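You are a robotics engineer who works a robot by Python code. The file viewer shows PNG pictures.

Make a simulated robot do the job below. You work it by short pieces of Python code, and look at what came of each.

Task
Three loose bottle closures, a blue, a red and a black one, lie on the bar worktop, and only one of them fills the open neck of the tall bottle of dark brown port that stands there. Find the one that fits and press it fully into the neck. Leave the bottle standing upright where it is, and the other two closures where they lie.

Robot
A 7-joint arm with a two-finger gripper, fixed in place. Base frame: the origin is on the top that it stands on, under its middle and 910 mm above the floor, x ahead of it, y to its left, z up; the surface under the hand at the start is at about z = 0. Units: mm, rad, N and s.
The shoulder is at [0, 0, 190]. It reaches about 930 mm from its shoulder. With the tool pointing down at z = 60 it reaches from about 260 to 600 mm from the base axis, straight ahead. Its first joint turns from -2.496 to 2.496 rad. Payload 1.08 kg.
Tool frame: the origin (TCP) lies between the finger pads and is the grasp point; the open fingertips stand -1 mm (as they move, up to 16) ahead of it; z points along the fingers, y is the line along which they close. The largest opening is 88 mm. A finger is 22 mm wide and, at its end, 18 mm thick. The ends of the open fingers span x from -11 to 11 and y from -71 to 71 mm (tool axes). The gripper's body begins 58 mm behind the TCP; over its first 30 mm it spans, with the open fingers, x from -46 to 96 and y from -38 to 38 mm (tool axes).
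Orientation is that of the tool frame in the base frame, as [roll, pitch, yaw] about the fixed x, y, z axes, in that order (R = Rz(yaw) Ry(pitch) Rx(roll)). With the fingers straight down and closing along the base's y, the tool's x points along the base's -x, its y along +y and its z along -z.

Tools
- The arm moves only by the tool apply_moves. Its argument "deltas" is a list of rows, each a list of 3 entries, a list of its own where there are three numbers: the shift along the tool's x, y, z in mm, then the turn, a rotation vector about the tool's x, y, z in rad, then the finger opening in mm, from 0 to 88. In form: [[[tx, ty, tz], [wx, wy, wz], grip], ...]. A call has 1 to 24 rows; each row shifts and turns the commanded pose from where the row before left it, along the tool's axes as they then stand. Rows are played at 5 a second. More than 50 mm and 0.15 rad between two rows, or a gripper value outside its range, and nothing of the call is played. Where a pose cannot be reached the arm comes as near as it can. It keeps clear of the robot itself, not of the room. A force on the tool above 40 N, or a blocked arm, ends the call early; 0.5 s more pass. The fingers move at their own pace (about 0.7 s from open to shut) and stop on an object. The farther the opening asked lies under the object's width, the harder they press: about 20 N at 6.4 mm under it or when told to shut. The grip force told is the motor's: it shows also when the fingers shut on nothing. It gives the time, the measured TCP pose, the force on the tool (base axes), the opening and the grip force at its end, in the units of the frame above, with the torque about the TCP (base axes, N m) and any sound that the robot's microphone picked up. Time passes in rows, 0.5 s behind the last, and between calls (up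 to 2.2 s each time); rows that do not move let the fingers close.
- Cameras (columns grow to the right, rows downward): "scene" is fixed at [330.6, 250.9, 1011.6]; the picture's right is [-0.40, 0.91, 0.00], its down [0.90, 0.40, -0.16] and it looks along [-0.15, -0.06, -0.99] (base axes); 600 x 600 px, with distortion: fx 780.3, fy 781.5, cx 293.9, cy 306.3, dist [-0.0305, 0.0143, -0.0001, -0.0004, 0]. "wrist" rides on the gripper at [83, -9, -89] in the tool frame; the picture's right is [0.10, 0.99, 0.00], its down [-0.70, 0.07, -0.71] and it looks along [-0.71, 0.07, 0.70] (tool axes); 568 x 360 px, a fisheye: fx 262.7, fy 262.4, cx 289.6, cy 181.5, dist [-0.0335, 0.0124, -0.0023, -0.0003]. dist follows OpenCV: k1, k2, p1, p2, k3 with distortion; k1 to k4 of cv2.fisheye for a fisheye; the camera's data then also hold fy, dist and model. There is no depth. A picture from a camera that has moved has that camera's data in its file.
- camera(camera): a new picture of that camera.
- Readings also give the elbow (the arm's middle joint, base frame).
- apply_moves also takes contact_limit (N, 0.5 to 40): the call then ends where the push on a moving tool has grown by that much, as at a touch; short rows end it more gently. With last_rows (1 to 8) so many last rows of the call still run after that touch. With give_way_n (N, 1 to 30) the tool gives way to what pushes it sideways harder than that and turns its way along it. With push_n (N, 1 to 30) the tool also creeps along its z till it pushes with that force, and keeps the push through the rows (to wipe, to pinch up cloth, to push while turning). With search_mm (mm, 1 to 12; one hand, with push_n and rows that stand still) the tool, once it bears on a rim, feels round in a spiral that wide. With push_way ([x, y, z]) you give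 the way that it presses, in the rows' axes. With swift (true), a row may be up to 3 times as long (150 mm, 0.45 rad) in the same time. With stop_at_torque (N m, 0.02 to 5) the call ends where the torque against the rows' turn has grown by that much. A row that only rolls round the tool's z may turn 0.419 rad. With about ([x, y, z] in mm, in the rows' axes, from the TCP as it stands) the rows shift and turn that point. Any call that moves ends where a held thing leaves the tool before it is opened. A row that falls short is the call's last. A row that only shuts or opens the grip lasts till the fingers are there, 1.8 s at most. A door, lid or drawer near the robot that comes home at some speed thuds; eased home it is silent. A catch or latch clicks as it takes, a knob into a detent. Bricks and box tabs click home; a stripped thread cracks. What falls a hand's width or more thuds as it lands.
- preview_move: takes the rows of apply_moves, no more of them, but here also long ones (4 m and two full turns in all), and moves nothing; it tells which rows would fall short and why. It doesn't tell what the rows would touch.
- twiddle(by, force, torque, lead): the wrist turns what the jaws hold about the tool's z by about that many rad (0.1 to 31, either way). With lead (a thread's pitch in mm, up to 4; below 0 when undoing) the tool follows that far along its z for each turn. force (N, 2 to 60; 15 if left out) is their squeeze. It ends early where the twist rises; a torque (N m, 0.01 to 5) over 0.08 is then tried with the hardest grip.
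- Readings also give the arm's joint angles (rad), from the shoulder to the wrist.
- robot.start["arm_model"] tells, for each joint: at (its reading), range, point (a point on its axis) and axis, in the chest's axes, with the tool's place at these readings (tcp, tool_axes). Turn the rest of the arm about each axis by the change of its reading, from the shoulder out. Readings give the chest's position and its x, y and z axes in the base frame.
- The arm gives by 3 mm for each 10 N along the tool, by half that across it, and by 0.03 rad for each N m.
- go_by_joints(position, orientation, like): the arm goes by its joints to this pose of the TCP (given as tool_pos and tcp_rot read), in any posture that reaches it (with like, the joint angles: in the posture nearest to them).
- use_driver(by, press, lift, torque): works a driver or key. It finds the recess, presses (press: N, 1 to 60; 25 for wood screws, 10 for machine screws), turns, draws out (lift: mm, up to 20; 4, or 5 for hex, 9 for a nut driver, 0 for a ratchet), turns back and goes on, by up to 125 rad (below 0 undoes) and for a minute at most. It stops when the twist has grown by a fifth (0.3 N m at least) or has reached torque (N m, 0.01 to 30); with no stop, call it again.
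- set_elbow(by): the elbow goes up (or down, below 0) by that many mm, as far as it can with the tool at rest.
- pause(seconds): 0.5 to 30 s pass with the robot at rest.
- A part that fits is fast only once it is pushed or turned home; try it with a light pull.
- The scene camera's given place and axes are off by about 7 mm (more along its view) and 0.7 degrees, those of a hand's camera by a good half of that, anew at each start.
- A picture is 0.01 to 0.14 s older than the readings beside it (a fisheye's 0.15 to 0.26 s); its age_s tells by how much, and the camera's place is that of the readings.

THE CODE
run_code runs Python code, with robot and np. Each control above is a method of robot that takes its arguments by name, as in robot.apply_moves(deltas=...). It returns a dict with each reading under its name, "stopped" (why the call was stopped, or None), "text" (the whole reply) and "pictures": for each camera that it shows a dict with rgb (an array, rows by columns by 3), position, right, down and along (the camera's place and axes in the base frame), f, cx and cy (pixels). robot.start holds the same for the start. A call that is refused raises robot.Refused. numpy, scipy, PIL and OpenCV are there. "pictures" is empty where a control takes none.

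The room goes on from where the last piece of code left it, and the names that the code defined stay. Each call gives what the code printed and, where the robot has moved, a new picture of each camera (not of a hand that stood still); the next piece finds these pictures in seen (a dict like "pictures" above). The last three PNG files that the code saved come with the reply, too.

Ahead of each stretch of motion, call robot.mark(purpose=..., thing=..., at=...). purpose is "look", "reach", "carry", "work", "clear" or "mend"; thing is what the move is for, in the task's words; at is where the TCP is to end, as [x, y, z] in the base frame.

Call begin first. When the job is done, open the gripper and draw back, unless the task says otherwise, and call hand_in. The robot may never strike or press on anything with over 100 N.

Request:
begin()

```text
The code runs in /workdir/runs/start0.
time: 0.0
tool_pos: [149.1, 349.4, 403.0]
tcp_rot: [-3.14, -0.001, -3.139]
contact_force: [1.3, -0.5, 0.1]
moment: [-0.01, -0.01, 0.02]
grip_width: 87.9
grasp_force: 0.0
joint angles: [-1.133, 0.096, -0.026, 0.311, 0.051, 0.538, 1.148]
elbow: [71.5, 178.0, 647.6]
chest position: [-0.5, 0.2, 276.0]
chest axes: [[1.0, 0.0, 0.0], [0.0, 1.0, 0.0], [0.0, 0.0, 1.0]]
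at 0 s; pictures: scene, wrist
```

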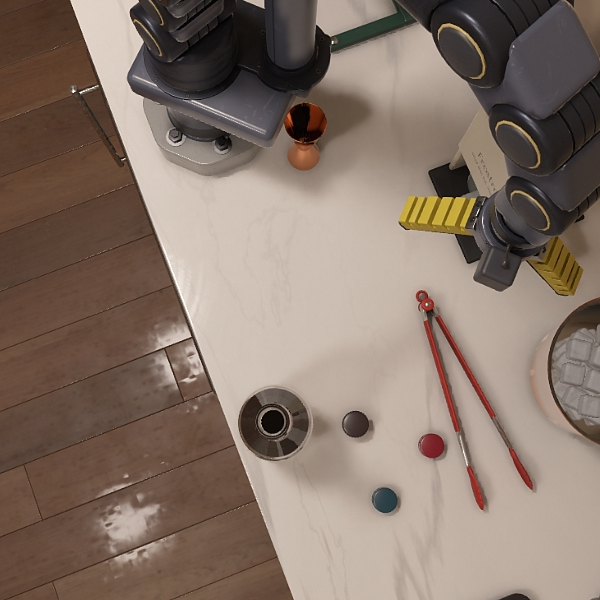

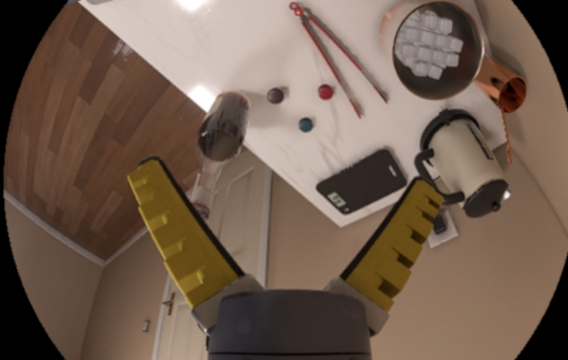

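```python
import cv2, json
from PIL import Image
s=robot.start
for k,v in s.items():
    if k!='pictures': print(k, v)
for k,p in s['pictures'].items():
    print(k,{a:b for a,b in p.items() if a!='rgb'})
im=s['pictures']['scene']['rgb']
Image.fromarray(im[360:540,220:480]).resize((1300,900),Image.BICUBIC).save('a.png')
im=s['pictures']['wrist']['rgb']
Image.fromarray(im[60:240,160:400]).resize((1200,900),Image.BICUBIC).save('b.png')
```

```text
stopped None
text time: 0.0
tool_pos: [149.1, 349.4, 403.0]
tcp_rot: [-3.14, -0.001, -3.139]
contact_force: [1.3, -0.5, 0.1]
moment: [-0.01, -0.01, 0.02]
grip_width: 87.9
grasp_force: 0.0
joint angles: [-1.133, 0.096, -0.026, 0.311, 0.051, 0.538, 1.148]
elbow: [71.5, 178.0, 647.6]
chest position: [-0.5, 0.2, 276.0]
chest axes: [[1.0, 0.0, 0.0], [0.0, 1.0, 0.0], [0.0, 0.0, 1.0]]
time 0.0
tool_pos [149.1, 349.4, 403.0]
tcp_rot [-3.14, -0.001, -3.139]
contact_force [1.3, -0.5, 0.1]
moment [-0.01, -0.01, 0.02]
grip_width 87.9
grasp_force 0.0
joint angles [-1.133, 0.096, -0.026, 0.311, 0.051, 0.538, 1.148]
elbow [71.5, 178.0, 647.6]
chest position [-0.5, 0.2, 276.0]
chest axes [[1.0, 0.0, 0.0], [0.0, 1.0, 0.0], [0.0, 0.0, 1.0]]
arm_model {'at': [-1.13185, 0.09547, -0.02653, 0.31015, 0.05079, 0.53826, 1.14912], 'range': [[-2.46091, 2.46091], [-0.41888, 0.64577], [-0.62832, 0.62832], [-0.29671, 0.64577], [-2.86234, 2.86234], [-0.68068, 0.68068], [-3.00197, 3.00197]], 'point': [[0.0, 0.0, -85.0], [6.8, 14.5, 110.9], [18.9, 43.7, 218.4], [71.0, 178.3, 372.4], [93.9, 229.4, 374.8], [147.8, 349.5, 302.4], [147.8, 349.5, 242.4]], 'axis': [[0.0, 0.0, -1.0], [-2.7156, 1.275, 0.0], [0.8154, 1.7368, -0.5646], [-3.6412, 1.6433, -0.2036], [0.4089, 0.9115, 0.0439], [-2.7372, 1.228, -0.0003], [0.0, -0.0002, -1.0]], 'slides': [False, False, False, False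, False, False, False], 'tcp': [147.8, 349.5, 127.5], 'tool_axes': [[-1.0, 0.0, 0.0], [0.0, 1.0, -0.0002], [0.0, -0.0002, -1.0]]}
scene {'position': array([ 330.6,  250.9, 1011.6]), 'right': array([-0.4048,  0.9144,  0.    ]), 'down': array([ 0.9026,  0.3996, -0.1599]), 'along': array([-0.1462, -0.0647, -0.9871]), 'f': 780.3, 'cx': 293.9, 'cy': 306.3, 'fy': 781.5, 'dist': array([-0.0305,  0.0143, -0.0001, -0.0004,  0.    ]), 'model': 'radial', 'age_s': 0.025}
wrist {'position': array([ 63.9, 340.7, 492.2]), 'right': array([-0.1032,  0.9947,  0.0012]), 'down': array([0.7013, 0.072 , 0.7091]), 'along': array([ 0.7053,  0.0741, -0.7051]), 'f': 262.7, 'cx': 289.6, 'cy': 181.5, 'fy': 262.4, 'dist': array([-0.0335,  0.0124, -0.0023, -0.0003]), 'model': 'fisheye', 'age_s': 0.186}
at 0 s; pictures: a.png, b.png
```

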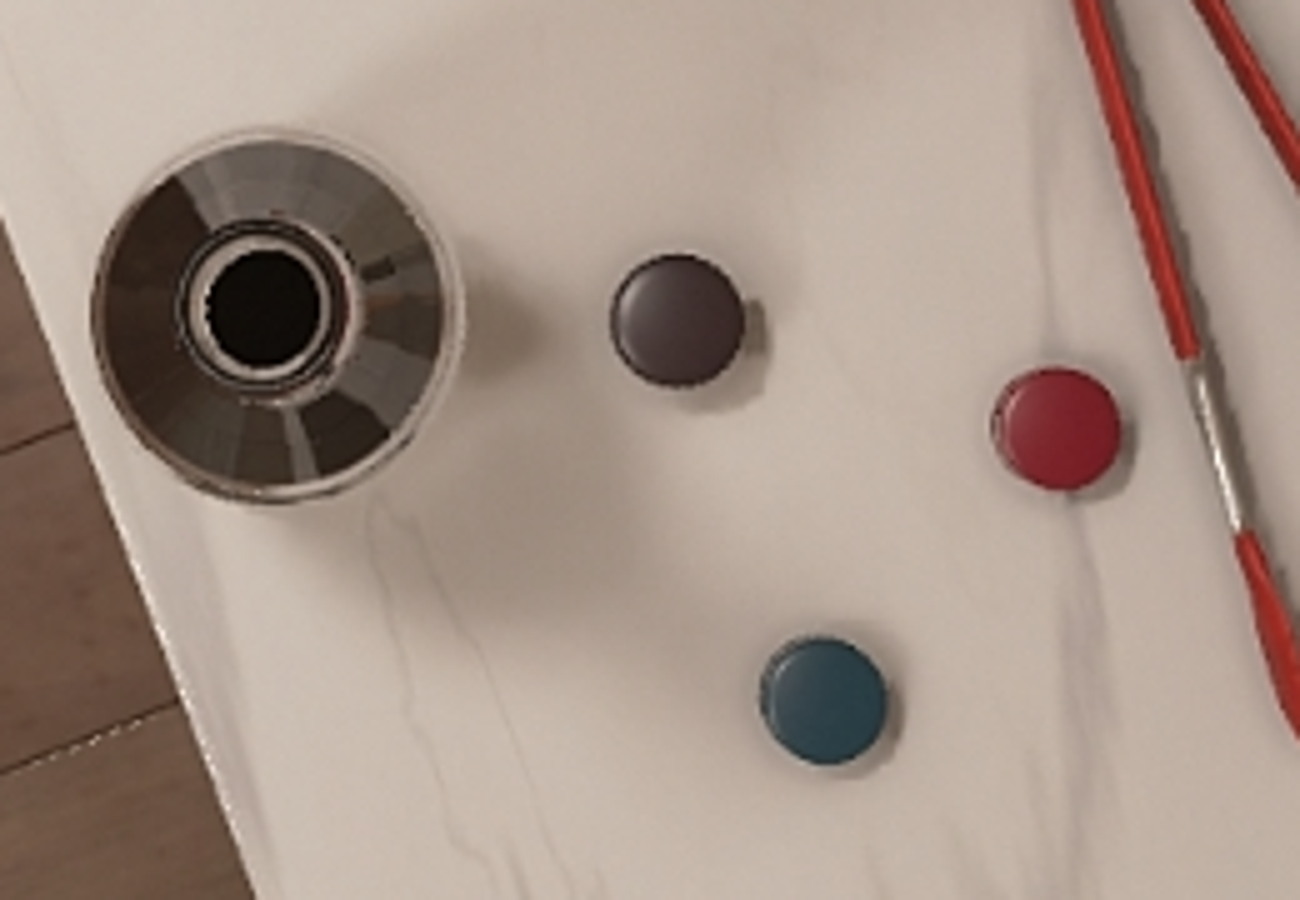

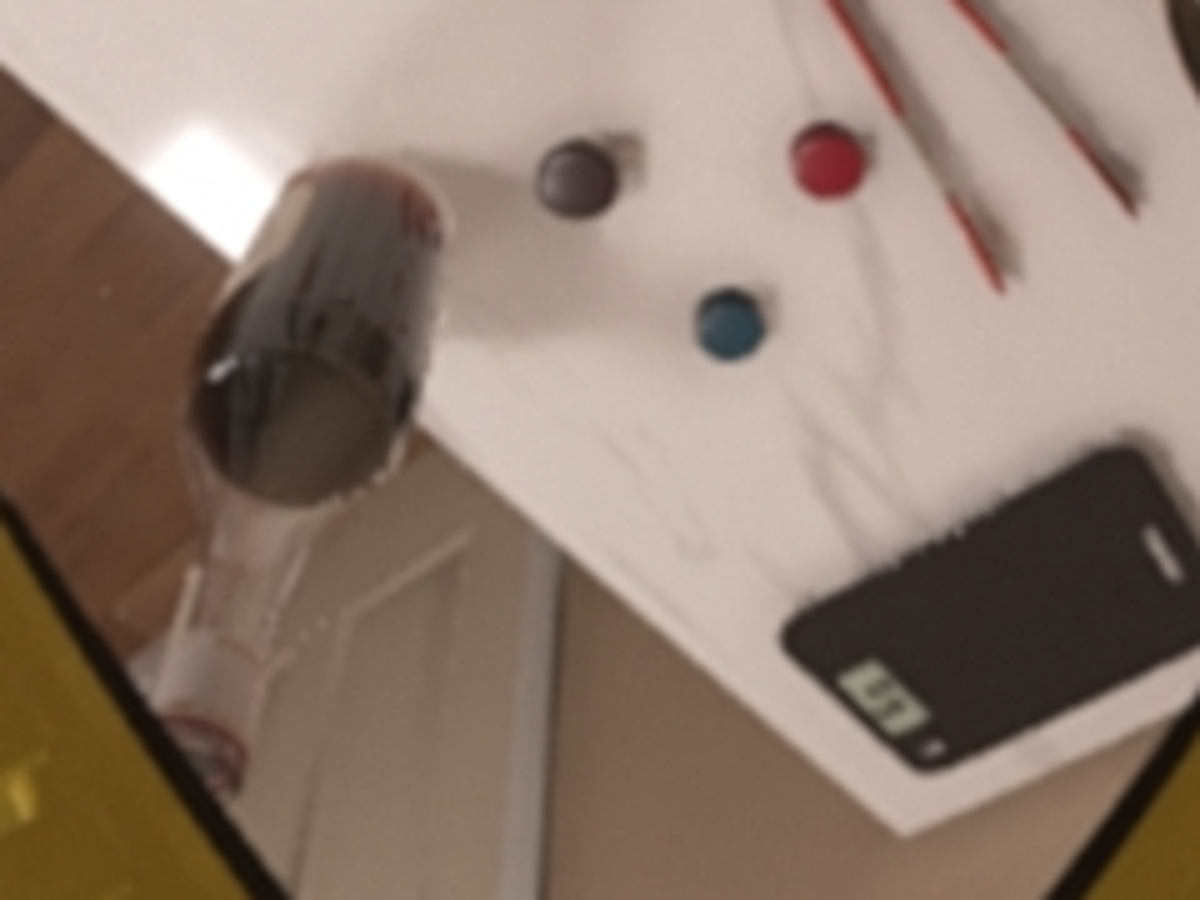

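```python
from scipy.spatial.transform import Rotation as Rot
from scipy.optimize import least_squares
def K(p): return np.array([[p['f'],0,p['cx']],[0,p.get('fy',p['f']),p['cy']],[0,0,1.]])
def Rc(p):
    M=np.array([p['right'],p['down'],p['along']]).T
    u,_,vt=np.linalg.svd(M); return u@vt
def ray(p,uv):
    uv=np.array(uv,float).reshape(-1,1,2)
    if p['model']=='fisheye': n=cv2.fisheye.undistortPoints(uv,K(p),np.array(p['dist'],float))
    else: n=cv2.undistortPoints(uv,K(p),np.array(p['dist'],float))
    n=n.reshape(-1,2); d=np.c_[n,np.ones(len(n))]@Rc(p).T
    d/=np.linalg.norm(d,axis=1)[:,None]
    return d if len(d)>1 else d[0]
def proj(p,X):
    X=np.array(X,float).reshape(-1,3); c=(X-p['position'])@Rc(p)
    if p['model']=='fisheye':
        r=np.hypot(c[:,0],c[:,1]); th=np.arctan2(r,c[:,2]); k=p['dist']
        td=th*(1+k[0]*th**2+k[1]*th**4+k[2]*th**6+k[3]*th**8)
        uv=np.c_[p['f']*td*c[:,0]/np.maximum(r,1e-9)+p['cx'],p['fy']*td*c[:,1]/np.maximum(r,1e-9)+p['cy']]
    else:
        uv=cv2.projectPoints(c.reshape(-1,1,3),np.zeros(3),np.zeros(3),K(p),np.array(p['dist'],float))[0].reshape(-1,2)
    return uv if len(uv)>1 else uv[0]
def atz(p,uv,z):
    d=ray(p,uv); return p['position']+d*(z-p['position'][2])/d[2]
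def tri(obs):
    A=np.zeros((3,3));b=np.zeros(3)
    for p,uv in obs:
        d=ray(p,uv);M=np.eye(3)-np.outer(d,d);A+=M;b+=M@p['position']
    X=np.linalg.solve(A,b)
    return X,[np.round(proj(p,X)-uv,1) for p,uv in obs]
S0=s['pictures']['scene'];W0=s['pictures']['wrist']
def sc(x,y): return (220+(x+.5)/5-.5,360+(y+.5)/5-.5)
def wc(x,y): return (160+(x+.5)/5-.5,60+(y+.5)/5-.5)
for n,a,b in [('black',sc(678,320),wc(578,181)),('red',sc(1060,429),wc(829,164)),('blue',sc(826,702),wc(730,327)),('neck',sc(263,309),wc(195,760))]:
    print(n,tri([(S0,a),(W0,b)]),atz(S0,a,30))
print(atz(S0,sc(278,316),200), atz(W0,wc(365,235),0))
for z in (250,280,300,330):
    print(z,atz(S0,sc(263,309),z),np.linalg.norm(atz(S0,sc(206,309),z)-atz(S0,sc(321,309),z)))
```

```text
black (array([290.98769749, 326.57869812,  33.67589626]), [array([7.4, 4.6]), array([-5.4, -1.2])]) [289.4062952  316.17046004  30.        ]
red (array([275.10431202, 422.80230736,  31.88616673]), [array([7.4, 2.6]), array([-4.9, -0.7])]) [275.69511841 413.53482305  30.        ]
blue (array([360.2299809 , 396.55201206,  23.06632409]), [array([7.1, 3.2]), array([-4.4, -0.7])]) [360.011056   386.03654276  30.        ]
neck (array([332.42354876, 238.71668993, 288.9672055 ]), [array([8.7, 7.8]), array([-7.7, -2. ])]) [328.73950311 220.54064055  30.        ]
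[329.11239994 229.20535482 200.        ] [342.00135195 247.34035186   0.        ]
250 [329.15648489 227.34489796 250.        ] 22.226536240676655
280 [329.21334605 228.27275125 280.        ] 21.351016168171014
300 [329.25125348 228.8913201  300.        ] 20.767336119833907
330 [329.30811463 229.81917339 330.        ] 19.891816047328263
at 0 s; pictures: none, as the robot has not moved
```

```python
def crop(p,x0,y0,x1,y1,k,name,gam=1.0,mode=Image.BICUBIC):
    a=p['rgb'][y0:y1,x0:x1].astype(float)/255
    a=(a**gam*255).astype(np.uint8)
    Image.fromarray(a).resize(((x1-x0)*k,(y1-y0)*k),mode).save(name)
crop(S0,232,380,320,468,11,'a.png',0.7)
crop(S0,380,80,600,330,4,'b.png',0.8)
crop(S0,100,0,360,200,4,'c.png',0.8)
for n,uv,z in [('stand a',(430,171),5),('stand b',(468,262),5),('card top',(482,112),150),('tong',(422,296),10),('tong tip',(482,508),10),('bucket',(535,385),60),('base',(200,125),0)]:
    print(n,atz(S0,uv,z).round())
print(proj(S0,[[0,0,0],[149,349,403],[149,349-60,403],[149,349+60,403],[64,341,492]]))
```

```text
stand a [-61. 278.   5.]
stand b [ 34. 371.   5.]
card top [-96. 303. 150.]
tong [102. 333.  10.]
tong tip [321. 504.  10.]
bucket [159. 497.  60.]
base [  3. -34.   0.]
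[[223.82557469 132.41774655]
 [498.49173201 271.88284246]
 [429.02046134 242.11268963]
 [568.54410329 301.96337701]
 [564.41363971 133.19492064]]
at 0 s; pictures: a.png, b.png, c.png
```

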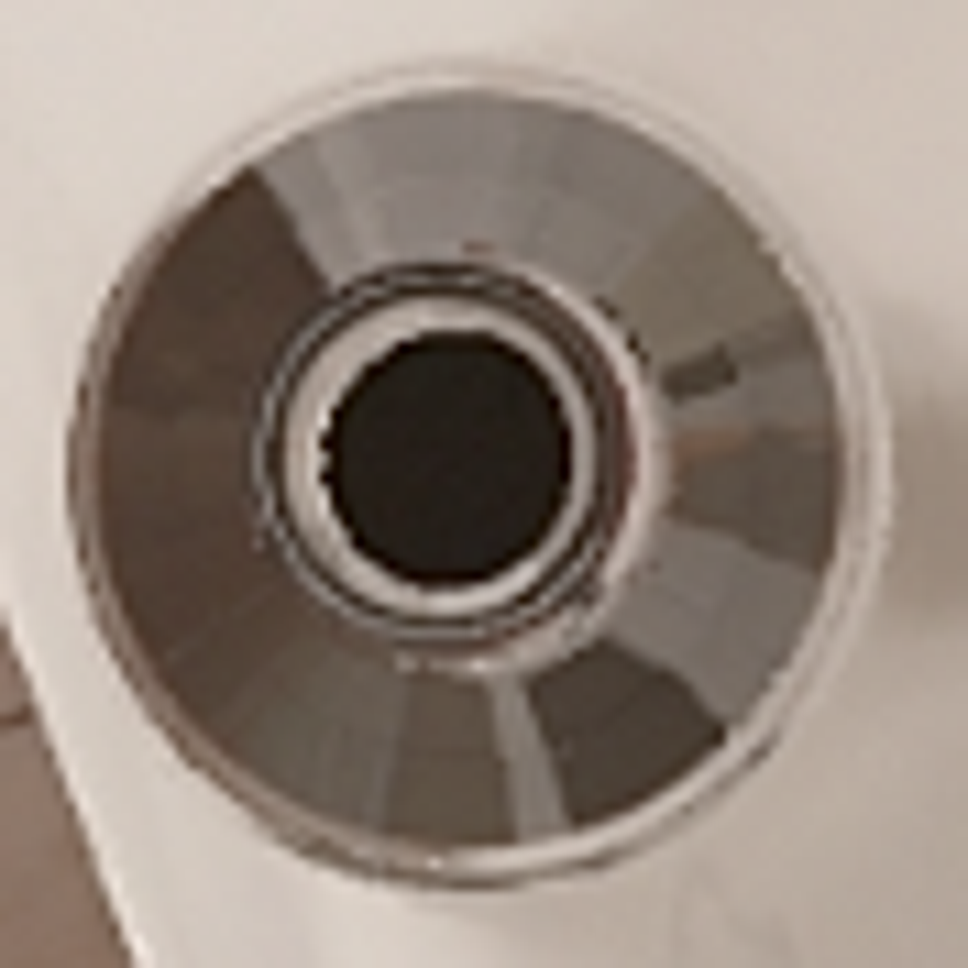

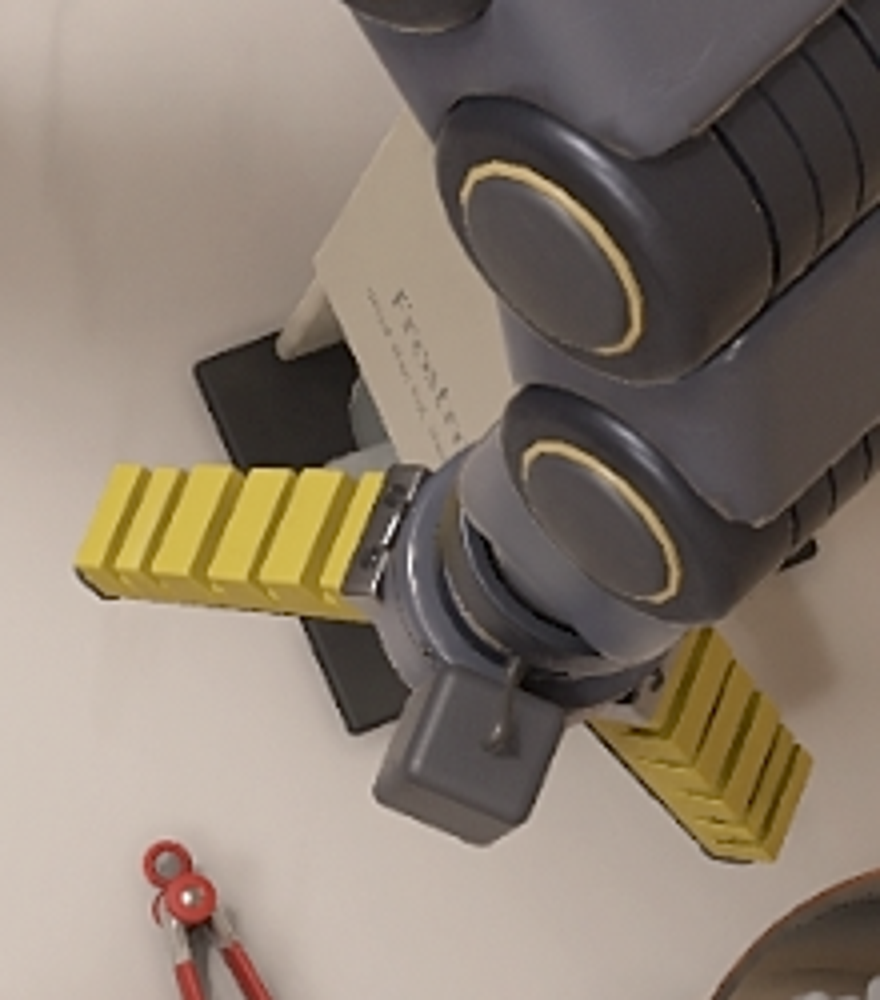

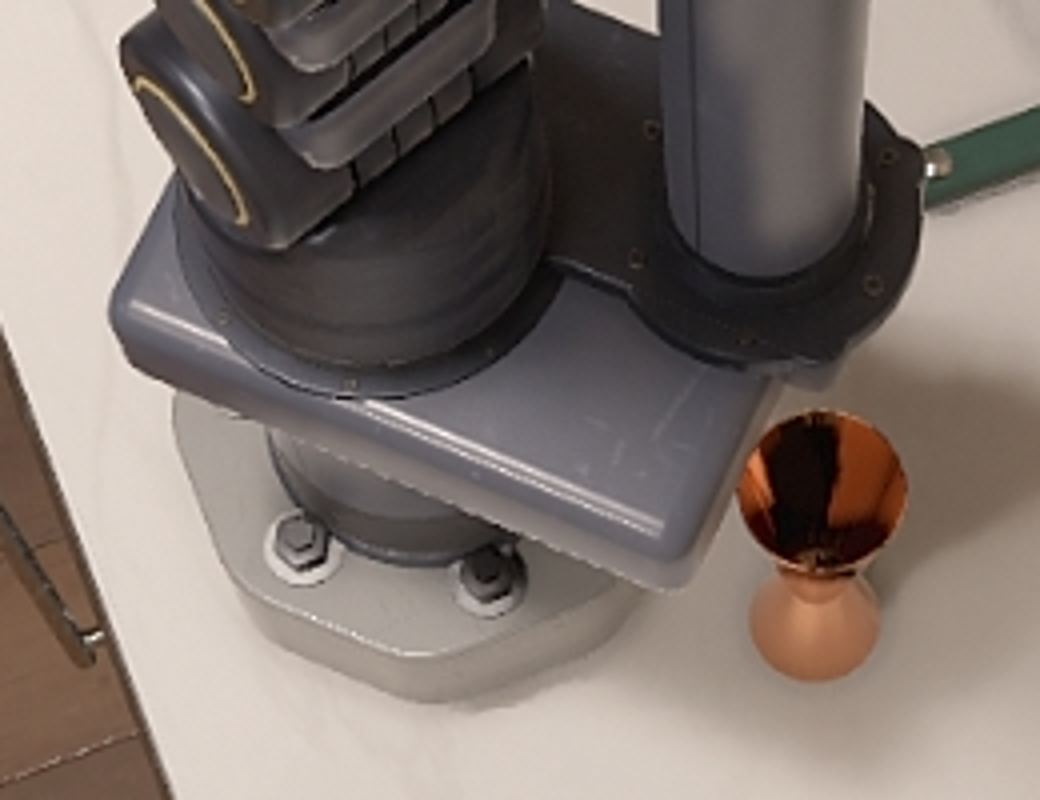

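```python
def RT(r): return Rot.from_euler('xyz',r['tcp_rot']).as_matrix()
def Rdown(yaw,tilt=0):
    return Rot.from_euler('z',yaw).as_matrix()@np.diag([-1.,1,-1])@Rot.from_euler('y',tilt).as_matrix()
R0=RT(s);P0=np.array(s['tool_pos'])
camT=R0.T@(W0['position']-P0); camR=R0.T@Rc(W0)
print(camT,camR.T)
def simcam(P,R):
    p=dict(W0);p['position']=np.array(P)+R@camT;M=R@camR
    p['right'],p['down'],p['along']=M.T;return p
pts={'black':atz(W0,wc(578,181),30),'red':atz(W0,wc(829,164),30),'blue':atz(W0,wc(730,327),30),'neck':np.array([337,248,290.])}
print(pts)
for P,y in [((225,325,345),-0.55),((235,400,75),-0.3),((240,410,60),-0.35)]:
    c=simcam(P,Rdown(y));print(P,y,c['position'].round())
    for n,X in pts.items():
        d=X-c['position'];print('  ',n,proj(c,X).round(),np.linalg.norm(d).round(),np.degrees(np.arctan2(-d[2],np.hypot(*d[:2]))).round())
def rows_through(P,R,way,grip,step=35,astep=0.1):
    # way: list of (P,R); returns relative rows
    rows=[];P=np.array(P,float)
    for Q,S in way:
        Q=np.array(Q,float);w=Rot.from_matrix(R.T@S).as_rotvec()
        n=int(max(1,np.ceil(np.linalg.norm(Q-P)/step),np.ceil(np.linalg.norm(w)/astep)))
        d=(Q-P)/n
        for i in range(n):
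            rows.append([(R.T@d).tolist(),(w/n).tolist(),grip]);R=R@Rot.from_rotvec(w/n).as_matrix()
        P=Q
    return rows
rows=rows_through(P0,R0,[((225,325,345),Rdown(-0.55)),((240,410,65),Rdown(-0.35))],88)
print(len(rows),robot.preview_move(deltas=rows)['text'])
```

```text
[ 85.31142708  -8.62099501 -89.1011159 ] [[ 0.10067742  0.99491552 -0.00267624]
 [-0.70084834  0.06901045 -0.7099642 ]
 [-0.70616971  0.073353    0.70423269]]
{'black': array([294.59830734, 337.15537529,  30.        ]), 'red': array([276.08656577, 432.81121689,  30.        ]), 'blue': array([356.62872866, 405.14838771,  30.        ]), 'neck': array([337., 248., 290.])}
(225, 325, 345) -0.55 [148. 362. 434.]
   black [315.  65.] 431.0 70.0
   red [366.  35.] 430.0 70.0
   blue [366.  82.] 457.0 62.0
   neck [268. 234.] 264.0 33.0
(235, 400, 75) -0.3 [151. 417. 164.]
   black [227. 200.] 212.0 39.0
   red [347. 166.] 184.0 47.0
   blue [321. 234.] 246.0 33.0
   neck [130. 481.] 281.0 -27.0
(240, 410, 60) -0.35 [157. 431. 149.]
   black [215. 215.] 205.0 36.0
   red [338. 176.] 168.0 45.0
   blue [316. 245.] 234.0 31.0
   neck [129. 490.] 293.0 -29.0
15 every row is in reach
at 0 s; pictures: scene, wrist
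```

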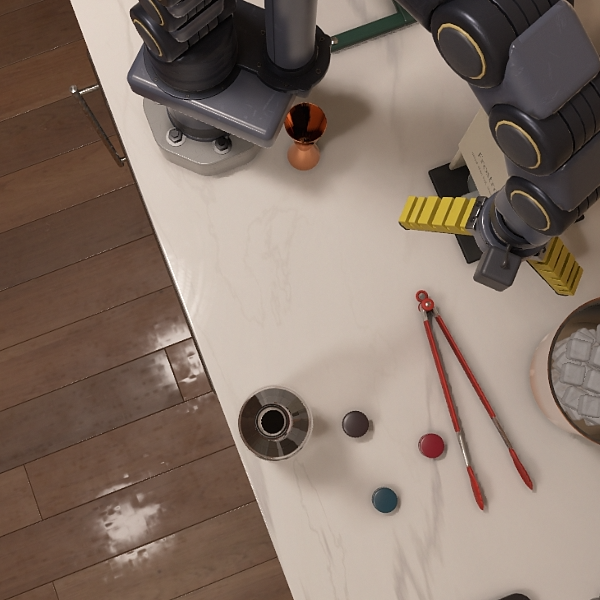

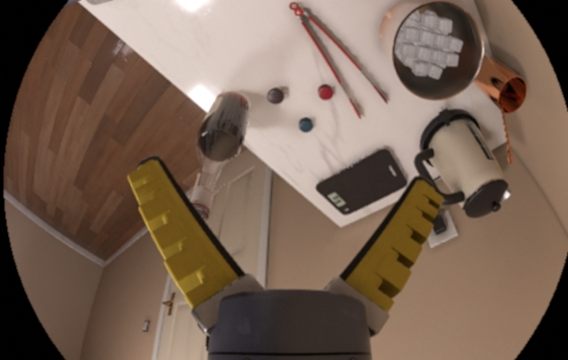

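```python
log=[]
cmdP=P0.copy();cmdR=R0.copy()
def go(way,grip,step=35,astep=0.12,**kw):
    global cmdP,cmdR,last
    rows=rows_through(cmdP,cmdR,way,grip,step,astep)
    r=robot.apply_moves(deltas=rows,**kw)
    cmdP=np.array(way[-1][0],float);cmdR=way[-1][1]
    if r['stopped']: cmdP=np.array(r['tool_pos']);cmdR=RT(r)
    last=r;print(r['text']);return r
def snap():
    w=robot.camera(camera='wrist');c=robot.camera(camera='scene')
    log.append((last,w['pictures']['wrist'],c['pictures']['scene']));return log[-1][1],log[-1][2]
log.append((s,W0,S0))
robot.mark(purpose='reach',thing='bottle closures',at=[255,325,325])
go([((255,325,325),Rdown(-0.55))],88)
W1,S1=snap()
u,v=proj(W1,pts['neck']).astype(int);print(u,v)
crop(W1,u-50,v-60,u+50,v+40,10,'a.png')
```

```text
time: 1.5
tool_pos: [253.5, 324.2, 323.1]
tcp_rot: [-3.141, 0.0, 2.59]
contact_force: [-0.2, -0.8, -0.8]
moment: [-0.01, -0.02, 0.01]
grip_width: 87.9
grasp_force: 0.1
joint angles: [-0.88, 0.14, -0.023, 0.344, 0.044, 0.447, 1.44]
elbow: [143.7, 191.3, 610.9]
joints allow a turn about the tool's z of: [1.745, -4.712]
chest position: [-0.5, 0.2, 276.0]
chest axes: [[1.0, 0.0, 0.0], [0.0, 1.0, 0.0], [0.0, 0.0, 1.0]]
253 236
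at 2 s; pictures: scene, wrist, a.png
```

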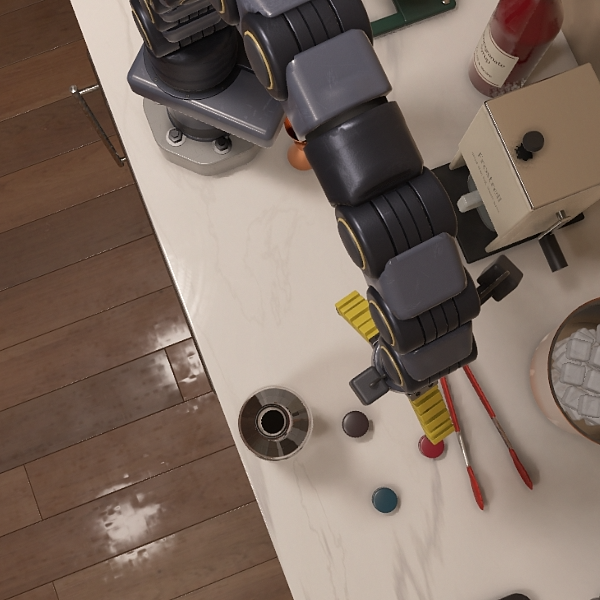

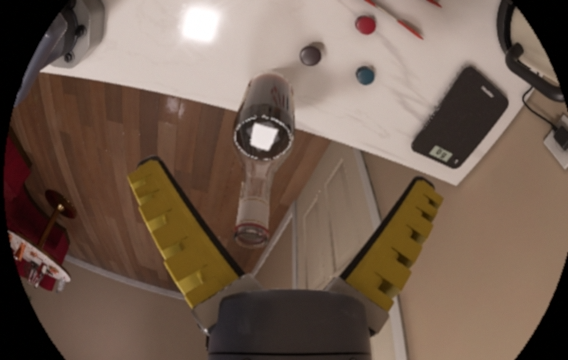

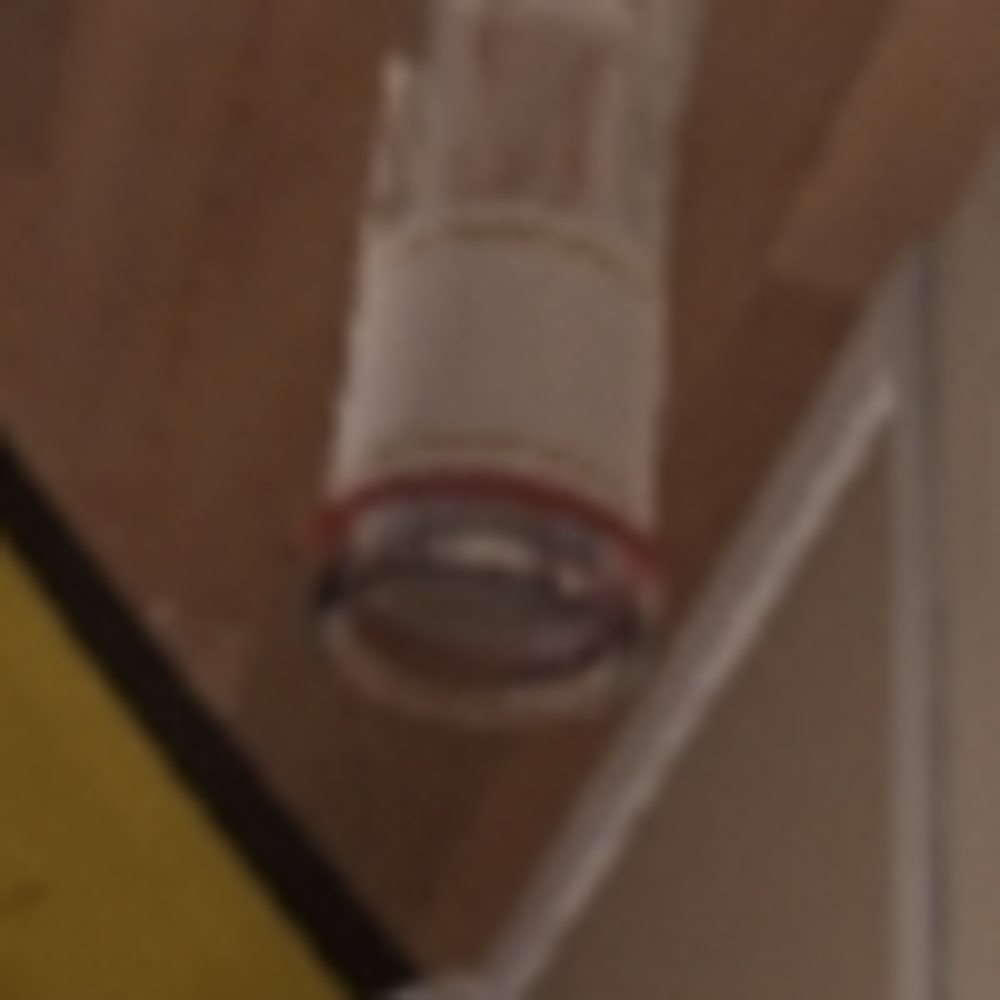

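```python
for z in (100,150,200): print(atz(S0,(560+15,268+7),z).round(),atz(S0,(533+15,375+7),z/2).round())
for P,y in [((245,400,70),-0.45),((250,400,65),-0.45),((255,400,60),-0.45),((250,405,70),-0.55)]:
    c=simcam(P,Rdown(y));print(P,y,c['position'].round())
    for n,X in list(pts.items())[:3]:
        d=X-c['position'];print('  ',n,proj(c,X).round(),proj(c,X*[1,1,0]).round(),np.linalg.norm(d).round(),np.degrees(np.arctan2(-d[2],np.hypot(*d[:2]))).round())
```

```text
[ 25. 483. 100.] [148. 513.  50.]
[ 42. 471. 150.] [152. 506.  75.]
[ 58. 458. 200.] [157. 499. 100.]
(245, 400, 70) -0.45 [164. 429. 159.]
   black [235. 203.] [240. 176.] 205.0 39.0
   red [353. 153.] [346. 127.] 171.0 49.0
   blue [338. 228.] [334. 203.] 233.0 34.0
(250, 400, 65) -0.45 [169. 429. 154.]
   black [231. 204.] [236. 176.] 199.0 39.0
   red [353. 152.] [345. 125.] 164.0 49.0
   blue [338. 230.] [334. 203.] 226.0 33.0
(255, 400, 60) -0.45 [174. 429. 149.]
   black [227. 205.] [232. 176.] 193.0 38.0
   red [353. 151.] [345. 123.] 157.0 50.0
   blue [337. 232.] [333. 204.] 219.0 33.0
(250, 405, 70) -0.55 [173. 442. 159.]
   black [236. 204.] [240. 177.] 206.0 39.0
   red [347. 144.] [340. 119.] 166.0 51.0
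   blue [343. 224.] [339. 198.] 228.0 35.0
at 2 s; pictures: none, as the robot has not moved
```

```python
robot.mark(purpose='reach',thing='bottle closures',at=[248,402,62])
go([((249,396,85),Rdown(-0.48)),((248,402,62),Rdown(-0.47))],88)
W2,S2=snap()
crop(W2,190,100,400,270,6,'a.png')
```

```text
time: 3.8
tool_pos: [246.9, 402.3, 61.1]
tcp_rot: [-3.142, 0.002, 2.669]
contact_force: [0.9, -0.3, -0.7]
moment: [0.01, 0.03, 0.02]
grip_width: 87.9
grasp_force: 0.1
joint angles: [-0.93, 0.354, -0.089, 0.34, 0.124, 0.239, 1.464]
elbow: [185.5, 309.3, 421.7]
joints allow a turn about the tool's z of: [1.571, -4.538]
chest position: [-0.5, 0.2, 276.0]
chest axes: [[1.0, 0.0, 0.0], [0.0, 1.0, 0.0], [0.0, 0.0, 1.0]]
at 4 s; pictures: scene, wrist, a.png
```

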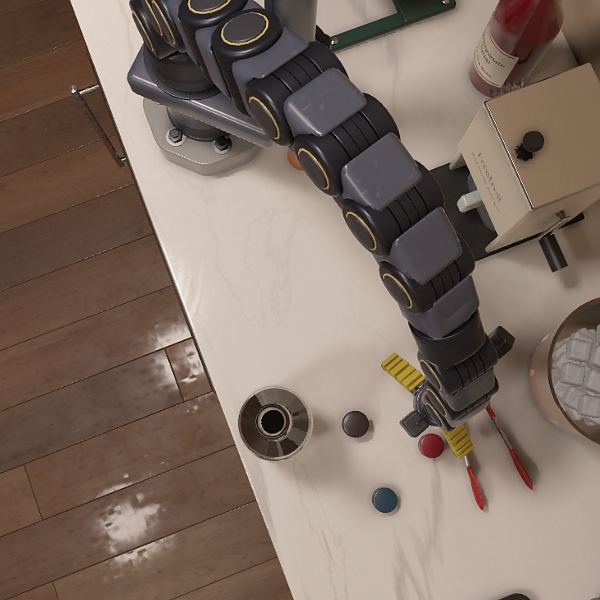

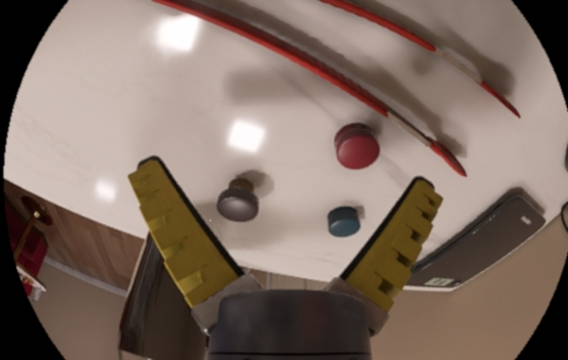

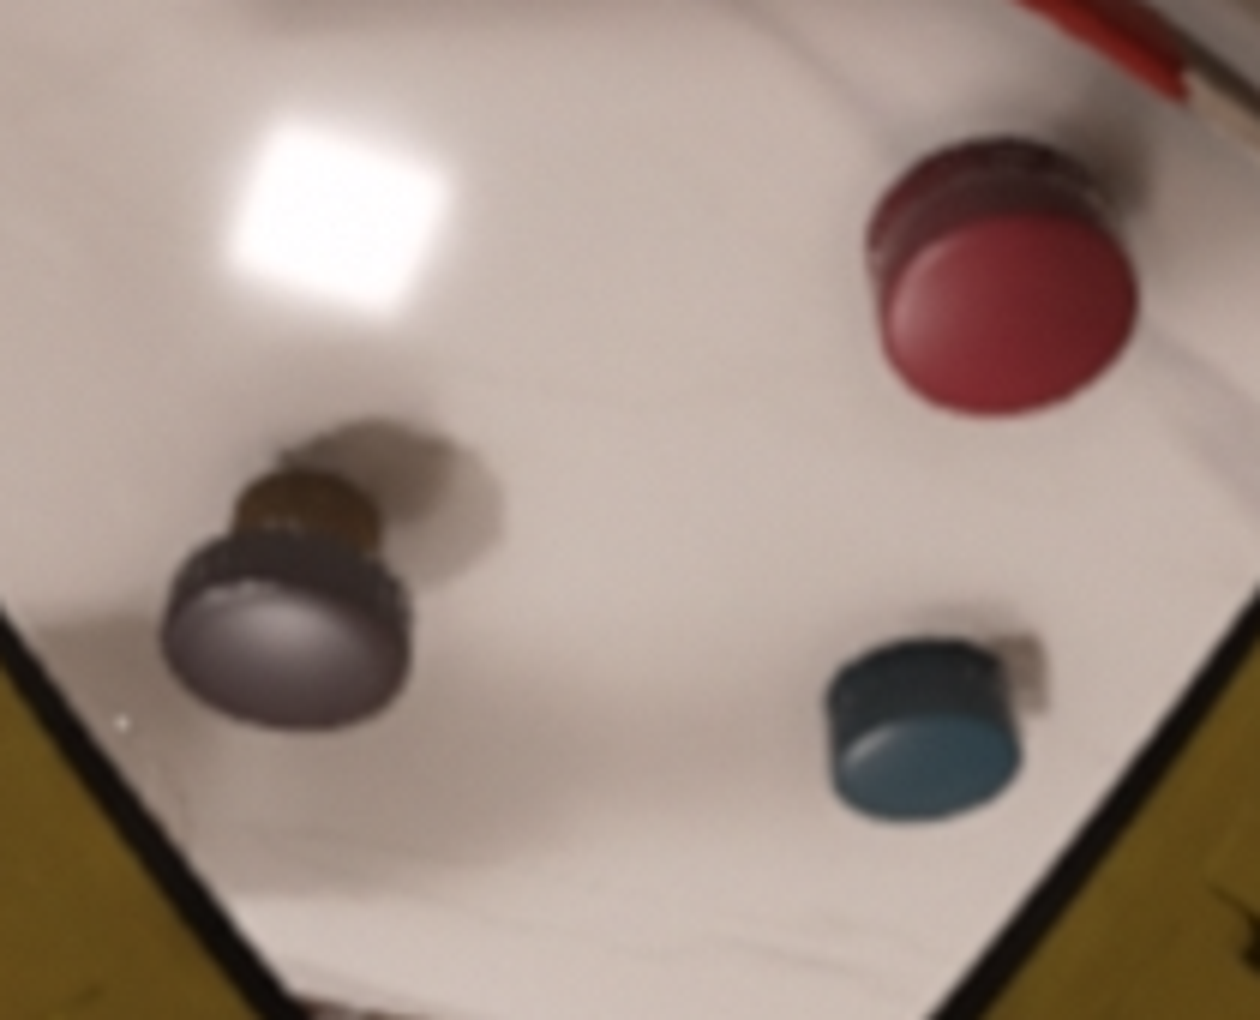

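```python
from scipy import ndimage as ndi
from scipy.spatial import ConvexHull
def contour(p,c,rmax,n=48,ch=1):
    g=p['rgb'][:,:,ch].astype(float);out=[]
    for a in np.linspace(0,2*np.pi,n,endpoint=False):
        t=np.arange(rmax*0.35,rmax,0.1);x=c[0]+t*np.cos(a);y=c[1]+t*np.sin(a)
        v=ndi.map_coordinates(g,[y,x],order=3)
        d=ndi.gaussian_filter1d(v,5,order=1);i=d.argmax();out.append((x[i],y[i]))
    return np.array(out)
obs={}
for key,p,L in [('S',S0,[(sc(678,320),17),(sc(1058,429),16),(sc(824,702),16)]),
  (0,W0,[(wc(578,181),11),(wc(829,162),11),(wc(730,325),10)]),
  (1,W1,[((310.5,55.5),15),((365,25),14),((365.5,75),13)]),
  (2,W2,[((239,198),28),((357,146),28),((343.5,221),21)])]:
    for n,(c,r) in zip(['black','red','blue'],L): obs[key,n]=contour(p,c,r)
cams={'S':S0,0:W0,1:W1,2:W2}
def show(p,c,h,k,sets):
    x0,y0=int(c[0]-h),int(c[1]-h)
    a=np.array(Image.fromarray(p['rgb']).crop((x0,y0,x0+2*h,y0+2*h)).resize((2*h*k,2*h*k),Image.BICUBIC))
    for P,col in sets:
        for u,v in np.reshape(P,(-1,2)): cv2.circle(a,(int(round((u-x0+.5)*k-.5)),int(round((v-y0+.5)*k-.5))),1,col,-1)
    return a
def corr(p,e):
    q=dict(p);M=Rc(p);q['position']=p['position']+M@e[:3];M=M@Rot.from_rotvec(e[3:]).as_matrix()
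    q['right'],q['down'],q['along']=M.T;return q
ang=np.linspace(0,2*np.pi,64,endpoint=False)
def circ(x,y,z,r): return np.c_[x+r*np.cos(ang),y+r*np.sin(ang),np.full(len(ang),z)]
def sd(p,parts,uv):
    D=[]
    for X in parts:
        e=ConvexHull(proj(p,X)).equations;D.append((uv@e[:,:2].T+e[:,2]).max(1))
    return np.min(D,0)
def parts(n,v,z0):
    if n=='black':
        x,y,rs,hs,rh,hh,hd=v
        return [np.r_[circ(x,y,z0,rs-1),circ(x,y,z0+2,rs),circ(x,y,z0+hs,rs)],np.r_[circ(x,y,z0+hs,rh),circ(x,y,z0+hh,rh),circ(x,y,z0+hh+1,rh-1)]]
    x,y,r0,r1,h=v
    return [np.r_[circ(x,y,z0,r0),circ(x,y,z0+h-1,r1),circ(x,y,z0+h,r1-1)]]
x0=np.r_[np.zeros(12),0, 295,337,10,20,16,30,2, 276,433,15,15,18, 360,405,15,15,18, np.zeros(18)]
sl={'black':slice(13,20),'red':slice(20,25),'blue':slice(25,30)}
def camof(x,key):
    if key=='S': return corr(S0,x[6:12])
    return corr(cams[key],x[:6]+x[30+6*key:36+6*key])
def res(x):
    o=[x[:6]/[2.3,2.3,3,.005,.005,.005],x[6:12]/[5,5,8,.01,.01,.01],[x[12]/1.5,x[19]-2],x[30:48]/np.tile([.5,.5,.5,.0015,.0015,.0015],3)]
    for (key,n),uv in obs.items():
        d=sd(camof(x,key),parts(n,x[sl[n]],x[12]),uv)
        o.append(np.sign(d)*np.sqrt(2*(np.sqrt(1+(d/.5)**2)-1))*.5/1.0)
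    return np.concatenate(o)
f=least_squares(res,x0,x_scale='jac');X=f.x
np.set_printoptions(precision=3,suppress=True,linewidth=160)
sg=np.sqrt(np.diag(np.linalg.inv(f.jac.T@f.jac)))
print(f.cost,'\nw',X[:6],'\ns',X[6:12],'z0',X[12])
for n in sl: print(n,X[sl[n]],sg[sl[n]])
T=[]
for key in cams:
    T.append(np.hstack([show(cams[key],obs[key,n].mean(0),30,5,[(obs[key,n],(0,255,0))]+[(proj(camof(X,key),Q),(255,255,0)) for Q in parts(n,X[sl[n]],X[12])]) for n in sl]))
Image.fromarray(np.vstack(T)).save('a.png')
crop(W2,208,168,272,232,15,'b.png',0.6)
```

```text
38.811457446011076 
w [-2.474  0.021 -2.455  0.001 -0.001 -0.001] 
s [ 1.405  3.379  4.054 -0.012  0.012  0.006] z0 -0.2500577535364225
black [298.265 333.071  10.879  17.513  16.501  24.955   2.   ] [1.825 1.868 0.337 0.782 0.152 0.595 1.   ]
red [284.454 432.829  14.769  15.222  16.023] [1.924 1.893 0.259 0.205 0.559]
blue [369.788 404.112  14.892  15.265  15.311] [1.968 1.998 0.28  0.23  0.54 ]
at 4 s; pictures: a.png, b.png
```

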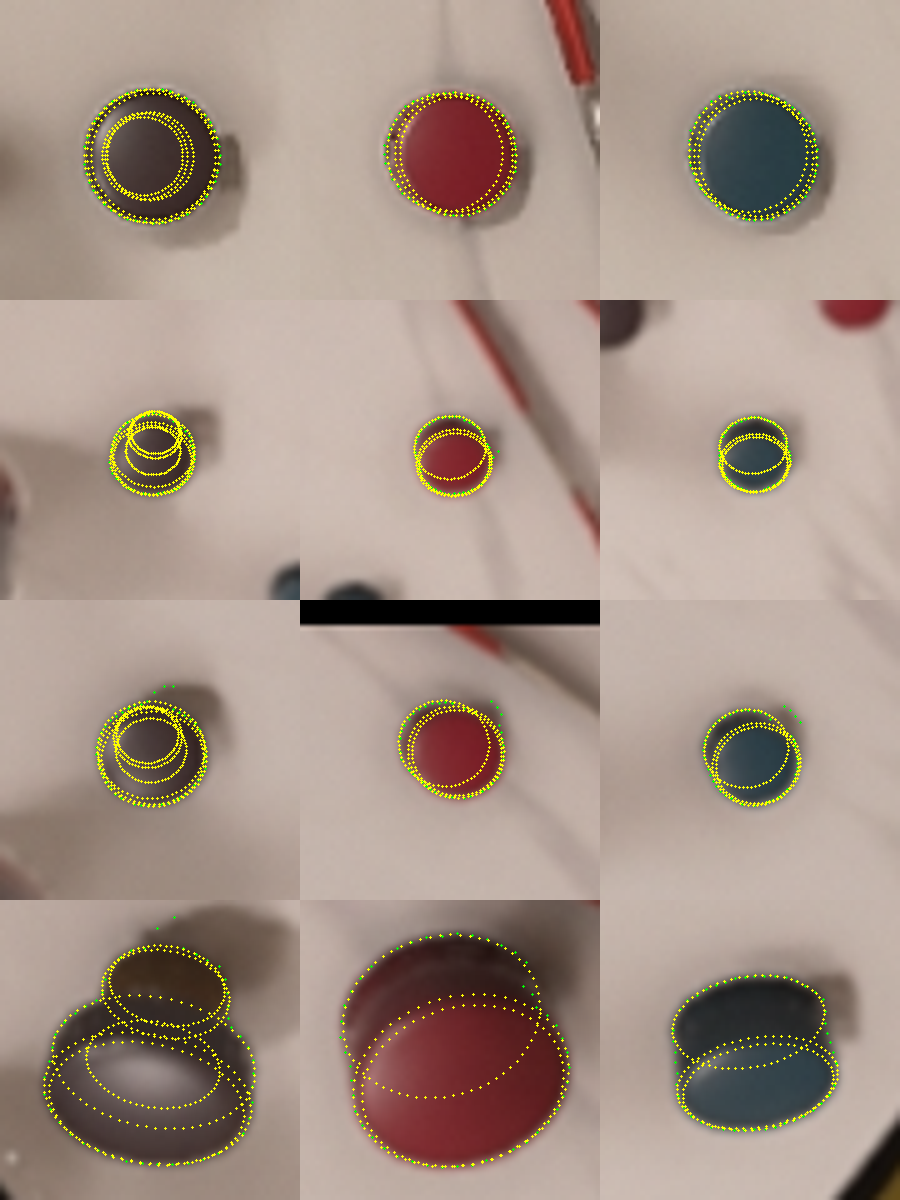

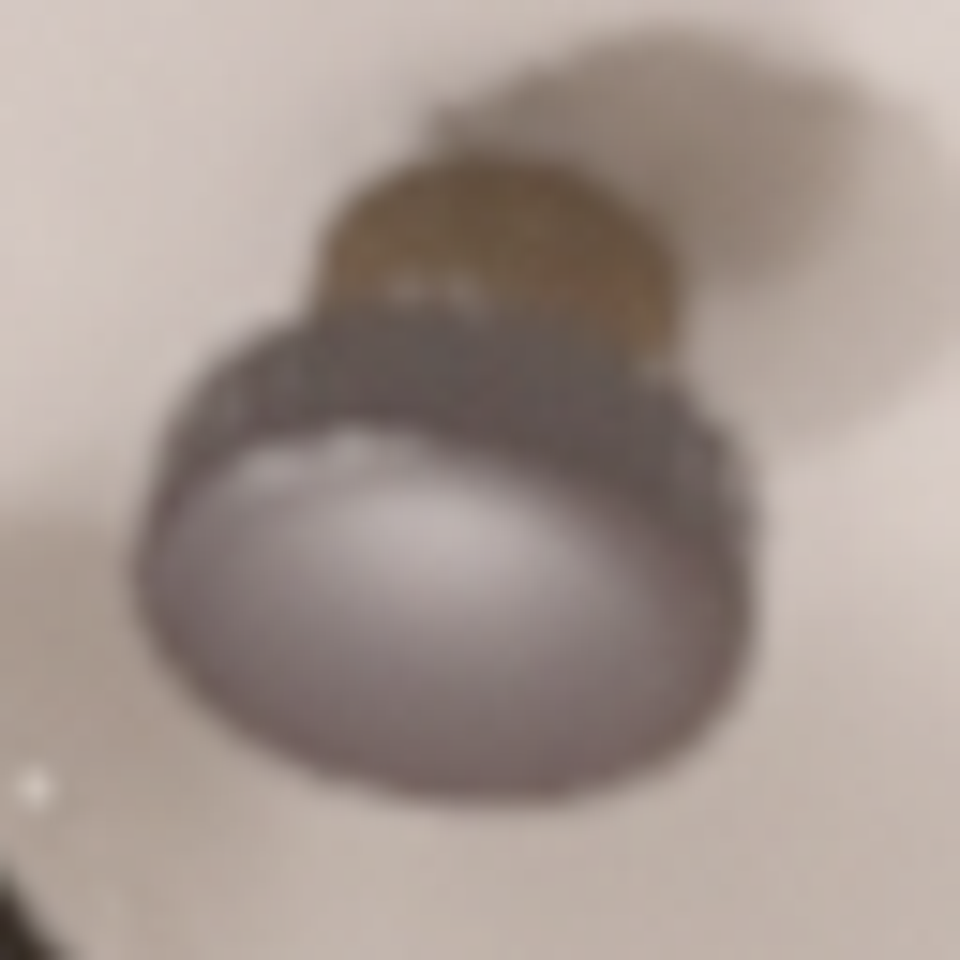

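```python
Sc=camof(X,'S');W1c=camof(X,1);W0c=camof(X,0)
def s11(x,y): return (232+(x+.5)/11-.5,380+(y+.5)/11-.5)
def w10(x,y): return (203+(x+.5)/10-.5,176+(y+.5)/10-.5)
print('top',tri([(Sc,s11(438,454)),(W1c,w10(480,632))]))
print('red ring',tri([(Sc,s11(440,455)),(W1c,w10(488,562))]))
print('body',atz(Sc,s11(479,474),170),np.linalg.norm(atz(Sc,s11(65,474),170)-atz(Sc,s11(890,474),170)))
def toolcam(p,r):
    R=RT(r);q=dict(p);q['position']=R.T@(p['position']-np.array(r['tool_pos']));M=R.T@Rc(p);q['right'],q['down'],q['along']=M.T;return q
for r,w,_ in log: 
    t=toolcam(w,r);print(t['position'],t['along'])
Wt=toolcam(corr(W2,X[:6]),log[2][0])
def atx(p,uv,x):
    d=ray(p,uv); return p['position']+d*(x-p['position'][0])/d[0]
crop(W2,110,140,270,320,6,'a.png',0.7);crop(W2,310,160,470,340,6,'b.png',0.7)
for uv in [(160,158),(139,163),(128,175),(244,274),(416,177),(434,184),(444,199),(340,278)]: print(uv,atx(Wt,uv,11),atx(toolcam(W2,log[2][0]),uv,11))
```

```text
top (array([336.096, 241.574, 291.665]), [array([0.7, 1.2]), array([-1.4, -0.1])])
red ring (array([336.129, 241.617, 284.083]), [array([0.7, 1.2]), array([-1.4, -0.1])])
body [336.044 242.79  170.   ] 79.60621130000361
[ 85.311  -8.621 -89.101] [-0.706  0.073  0.704]
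[ 83.457  -9.253 -90.995] [-0.705  0.073  0.705]
[ 83.365 -10.103 -88.571] [-0.707  0.072  0.703]
(160, 158) [ 11.    -63.62   -8.015] [ 11.    -59.772  -7.983]
(139, 163) [ 11.    -73.12  -12.141] [ 11.    -69.08  -12.007]
(128, 175) [ 11.    -75.377 -20.099] [ 11.    -71.307 -19.789]
(244, 274) [ 11.    -19.065 -57.573] [ 11.    -16.232 -56.545]
(416, 177) [11.    55.752 -7.401] [11.    57.123 -7.529]
(434, 184) [ 11.     65.335 -11.172] [ 11.     66.509 -11.231]
(444, 199) [ 11.     67.329 -20.793] [ 11.     68.456 -20.65 ]
(340, 278) [ 11.     10.607 -57.63 ] [ 11.     12.841 -56.643]
at 4 s; pictures: a.png, b.png
```

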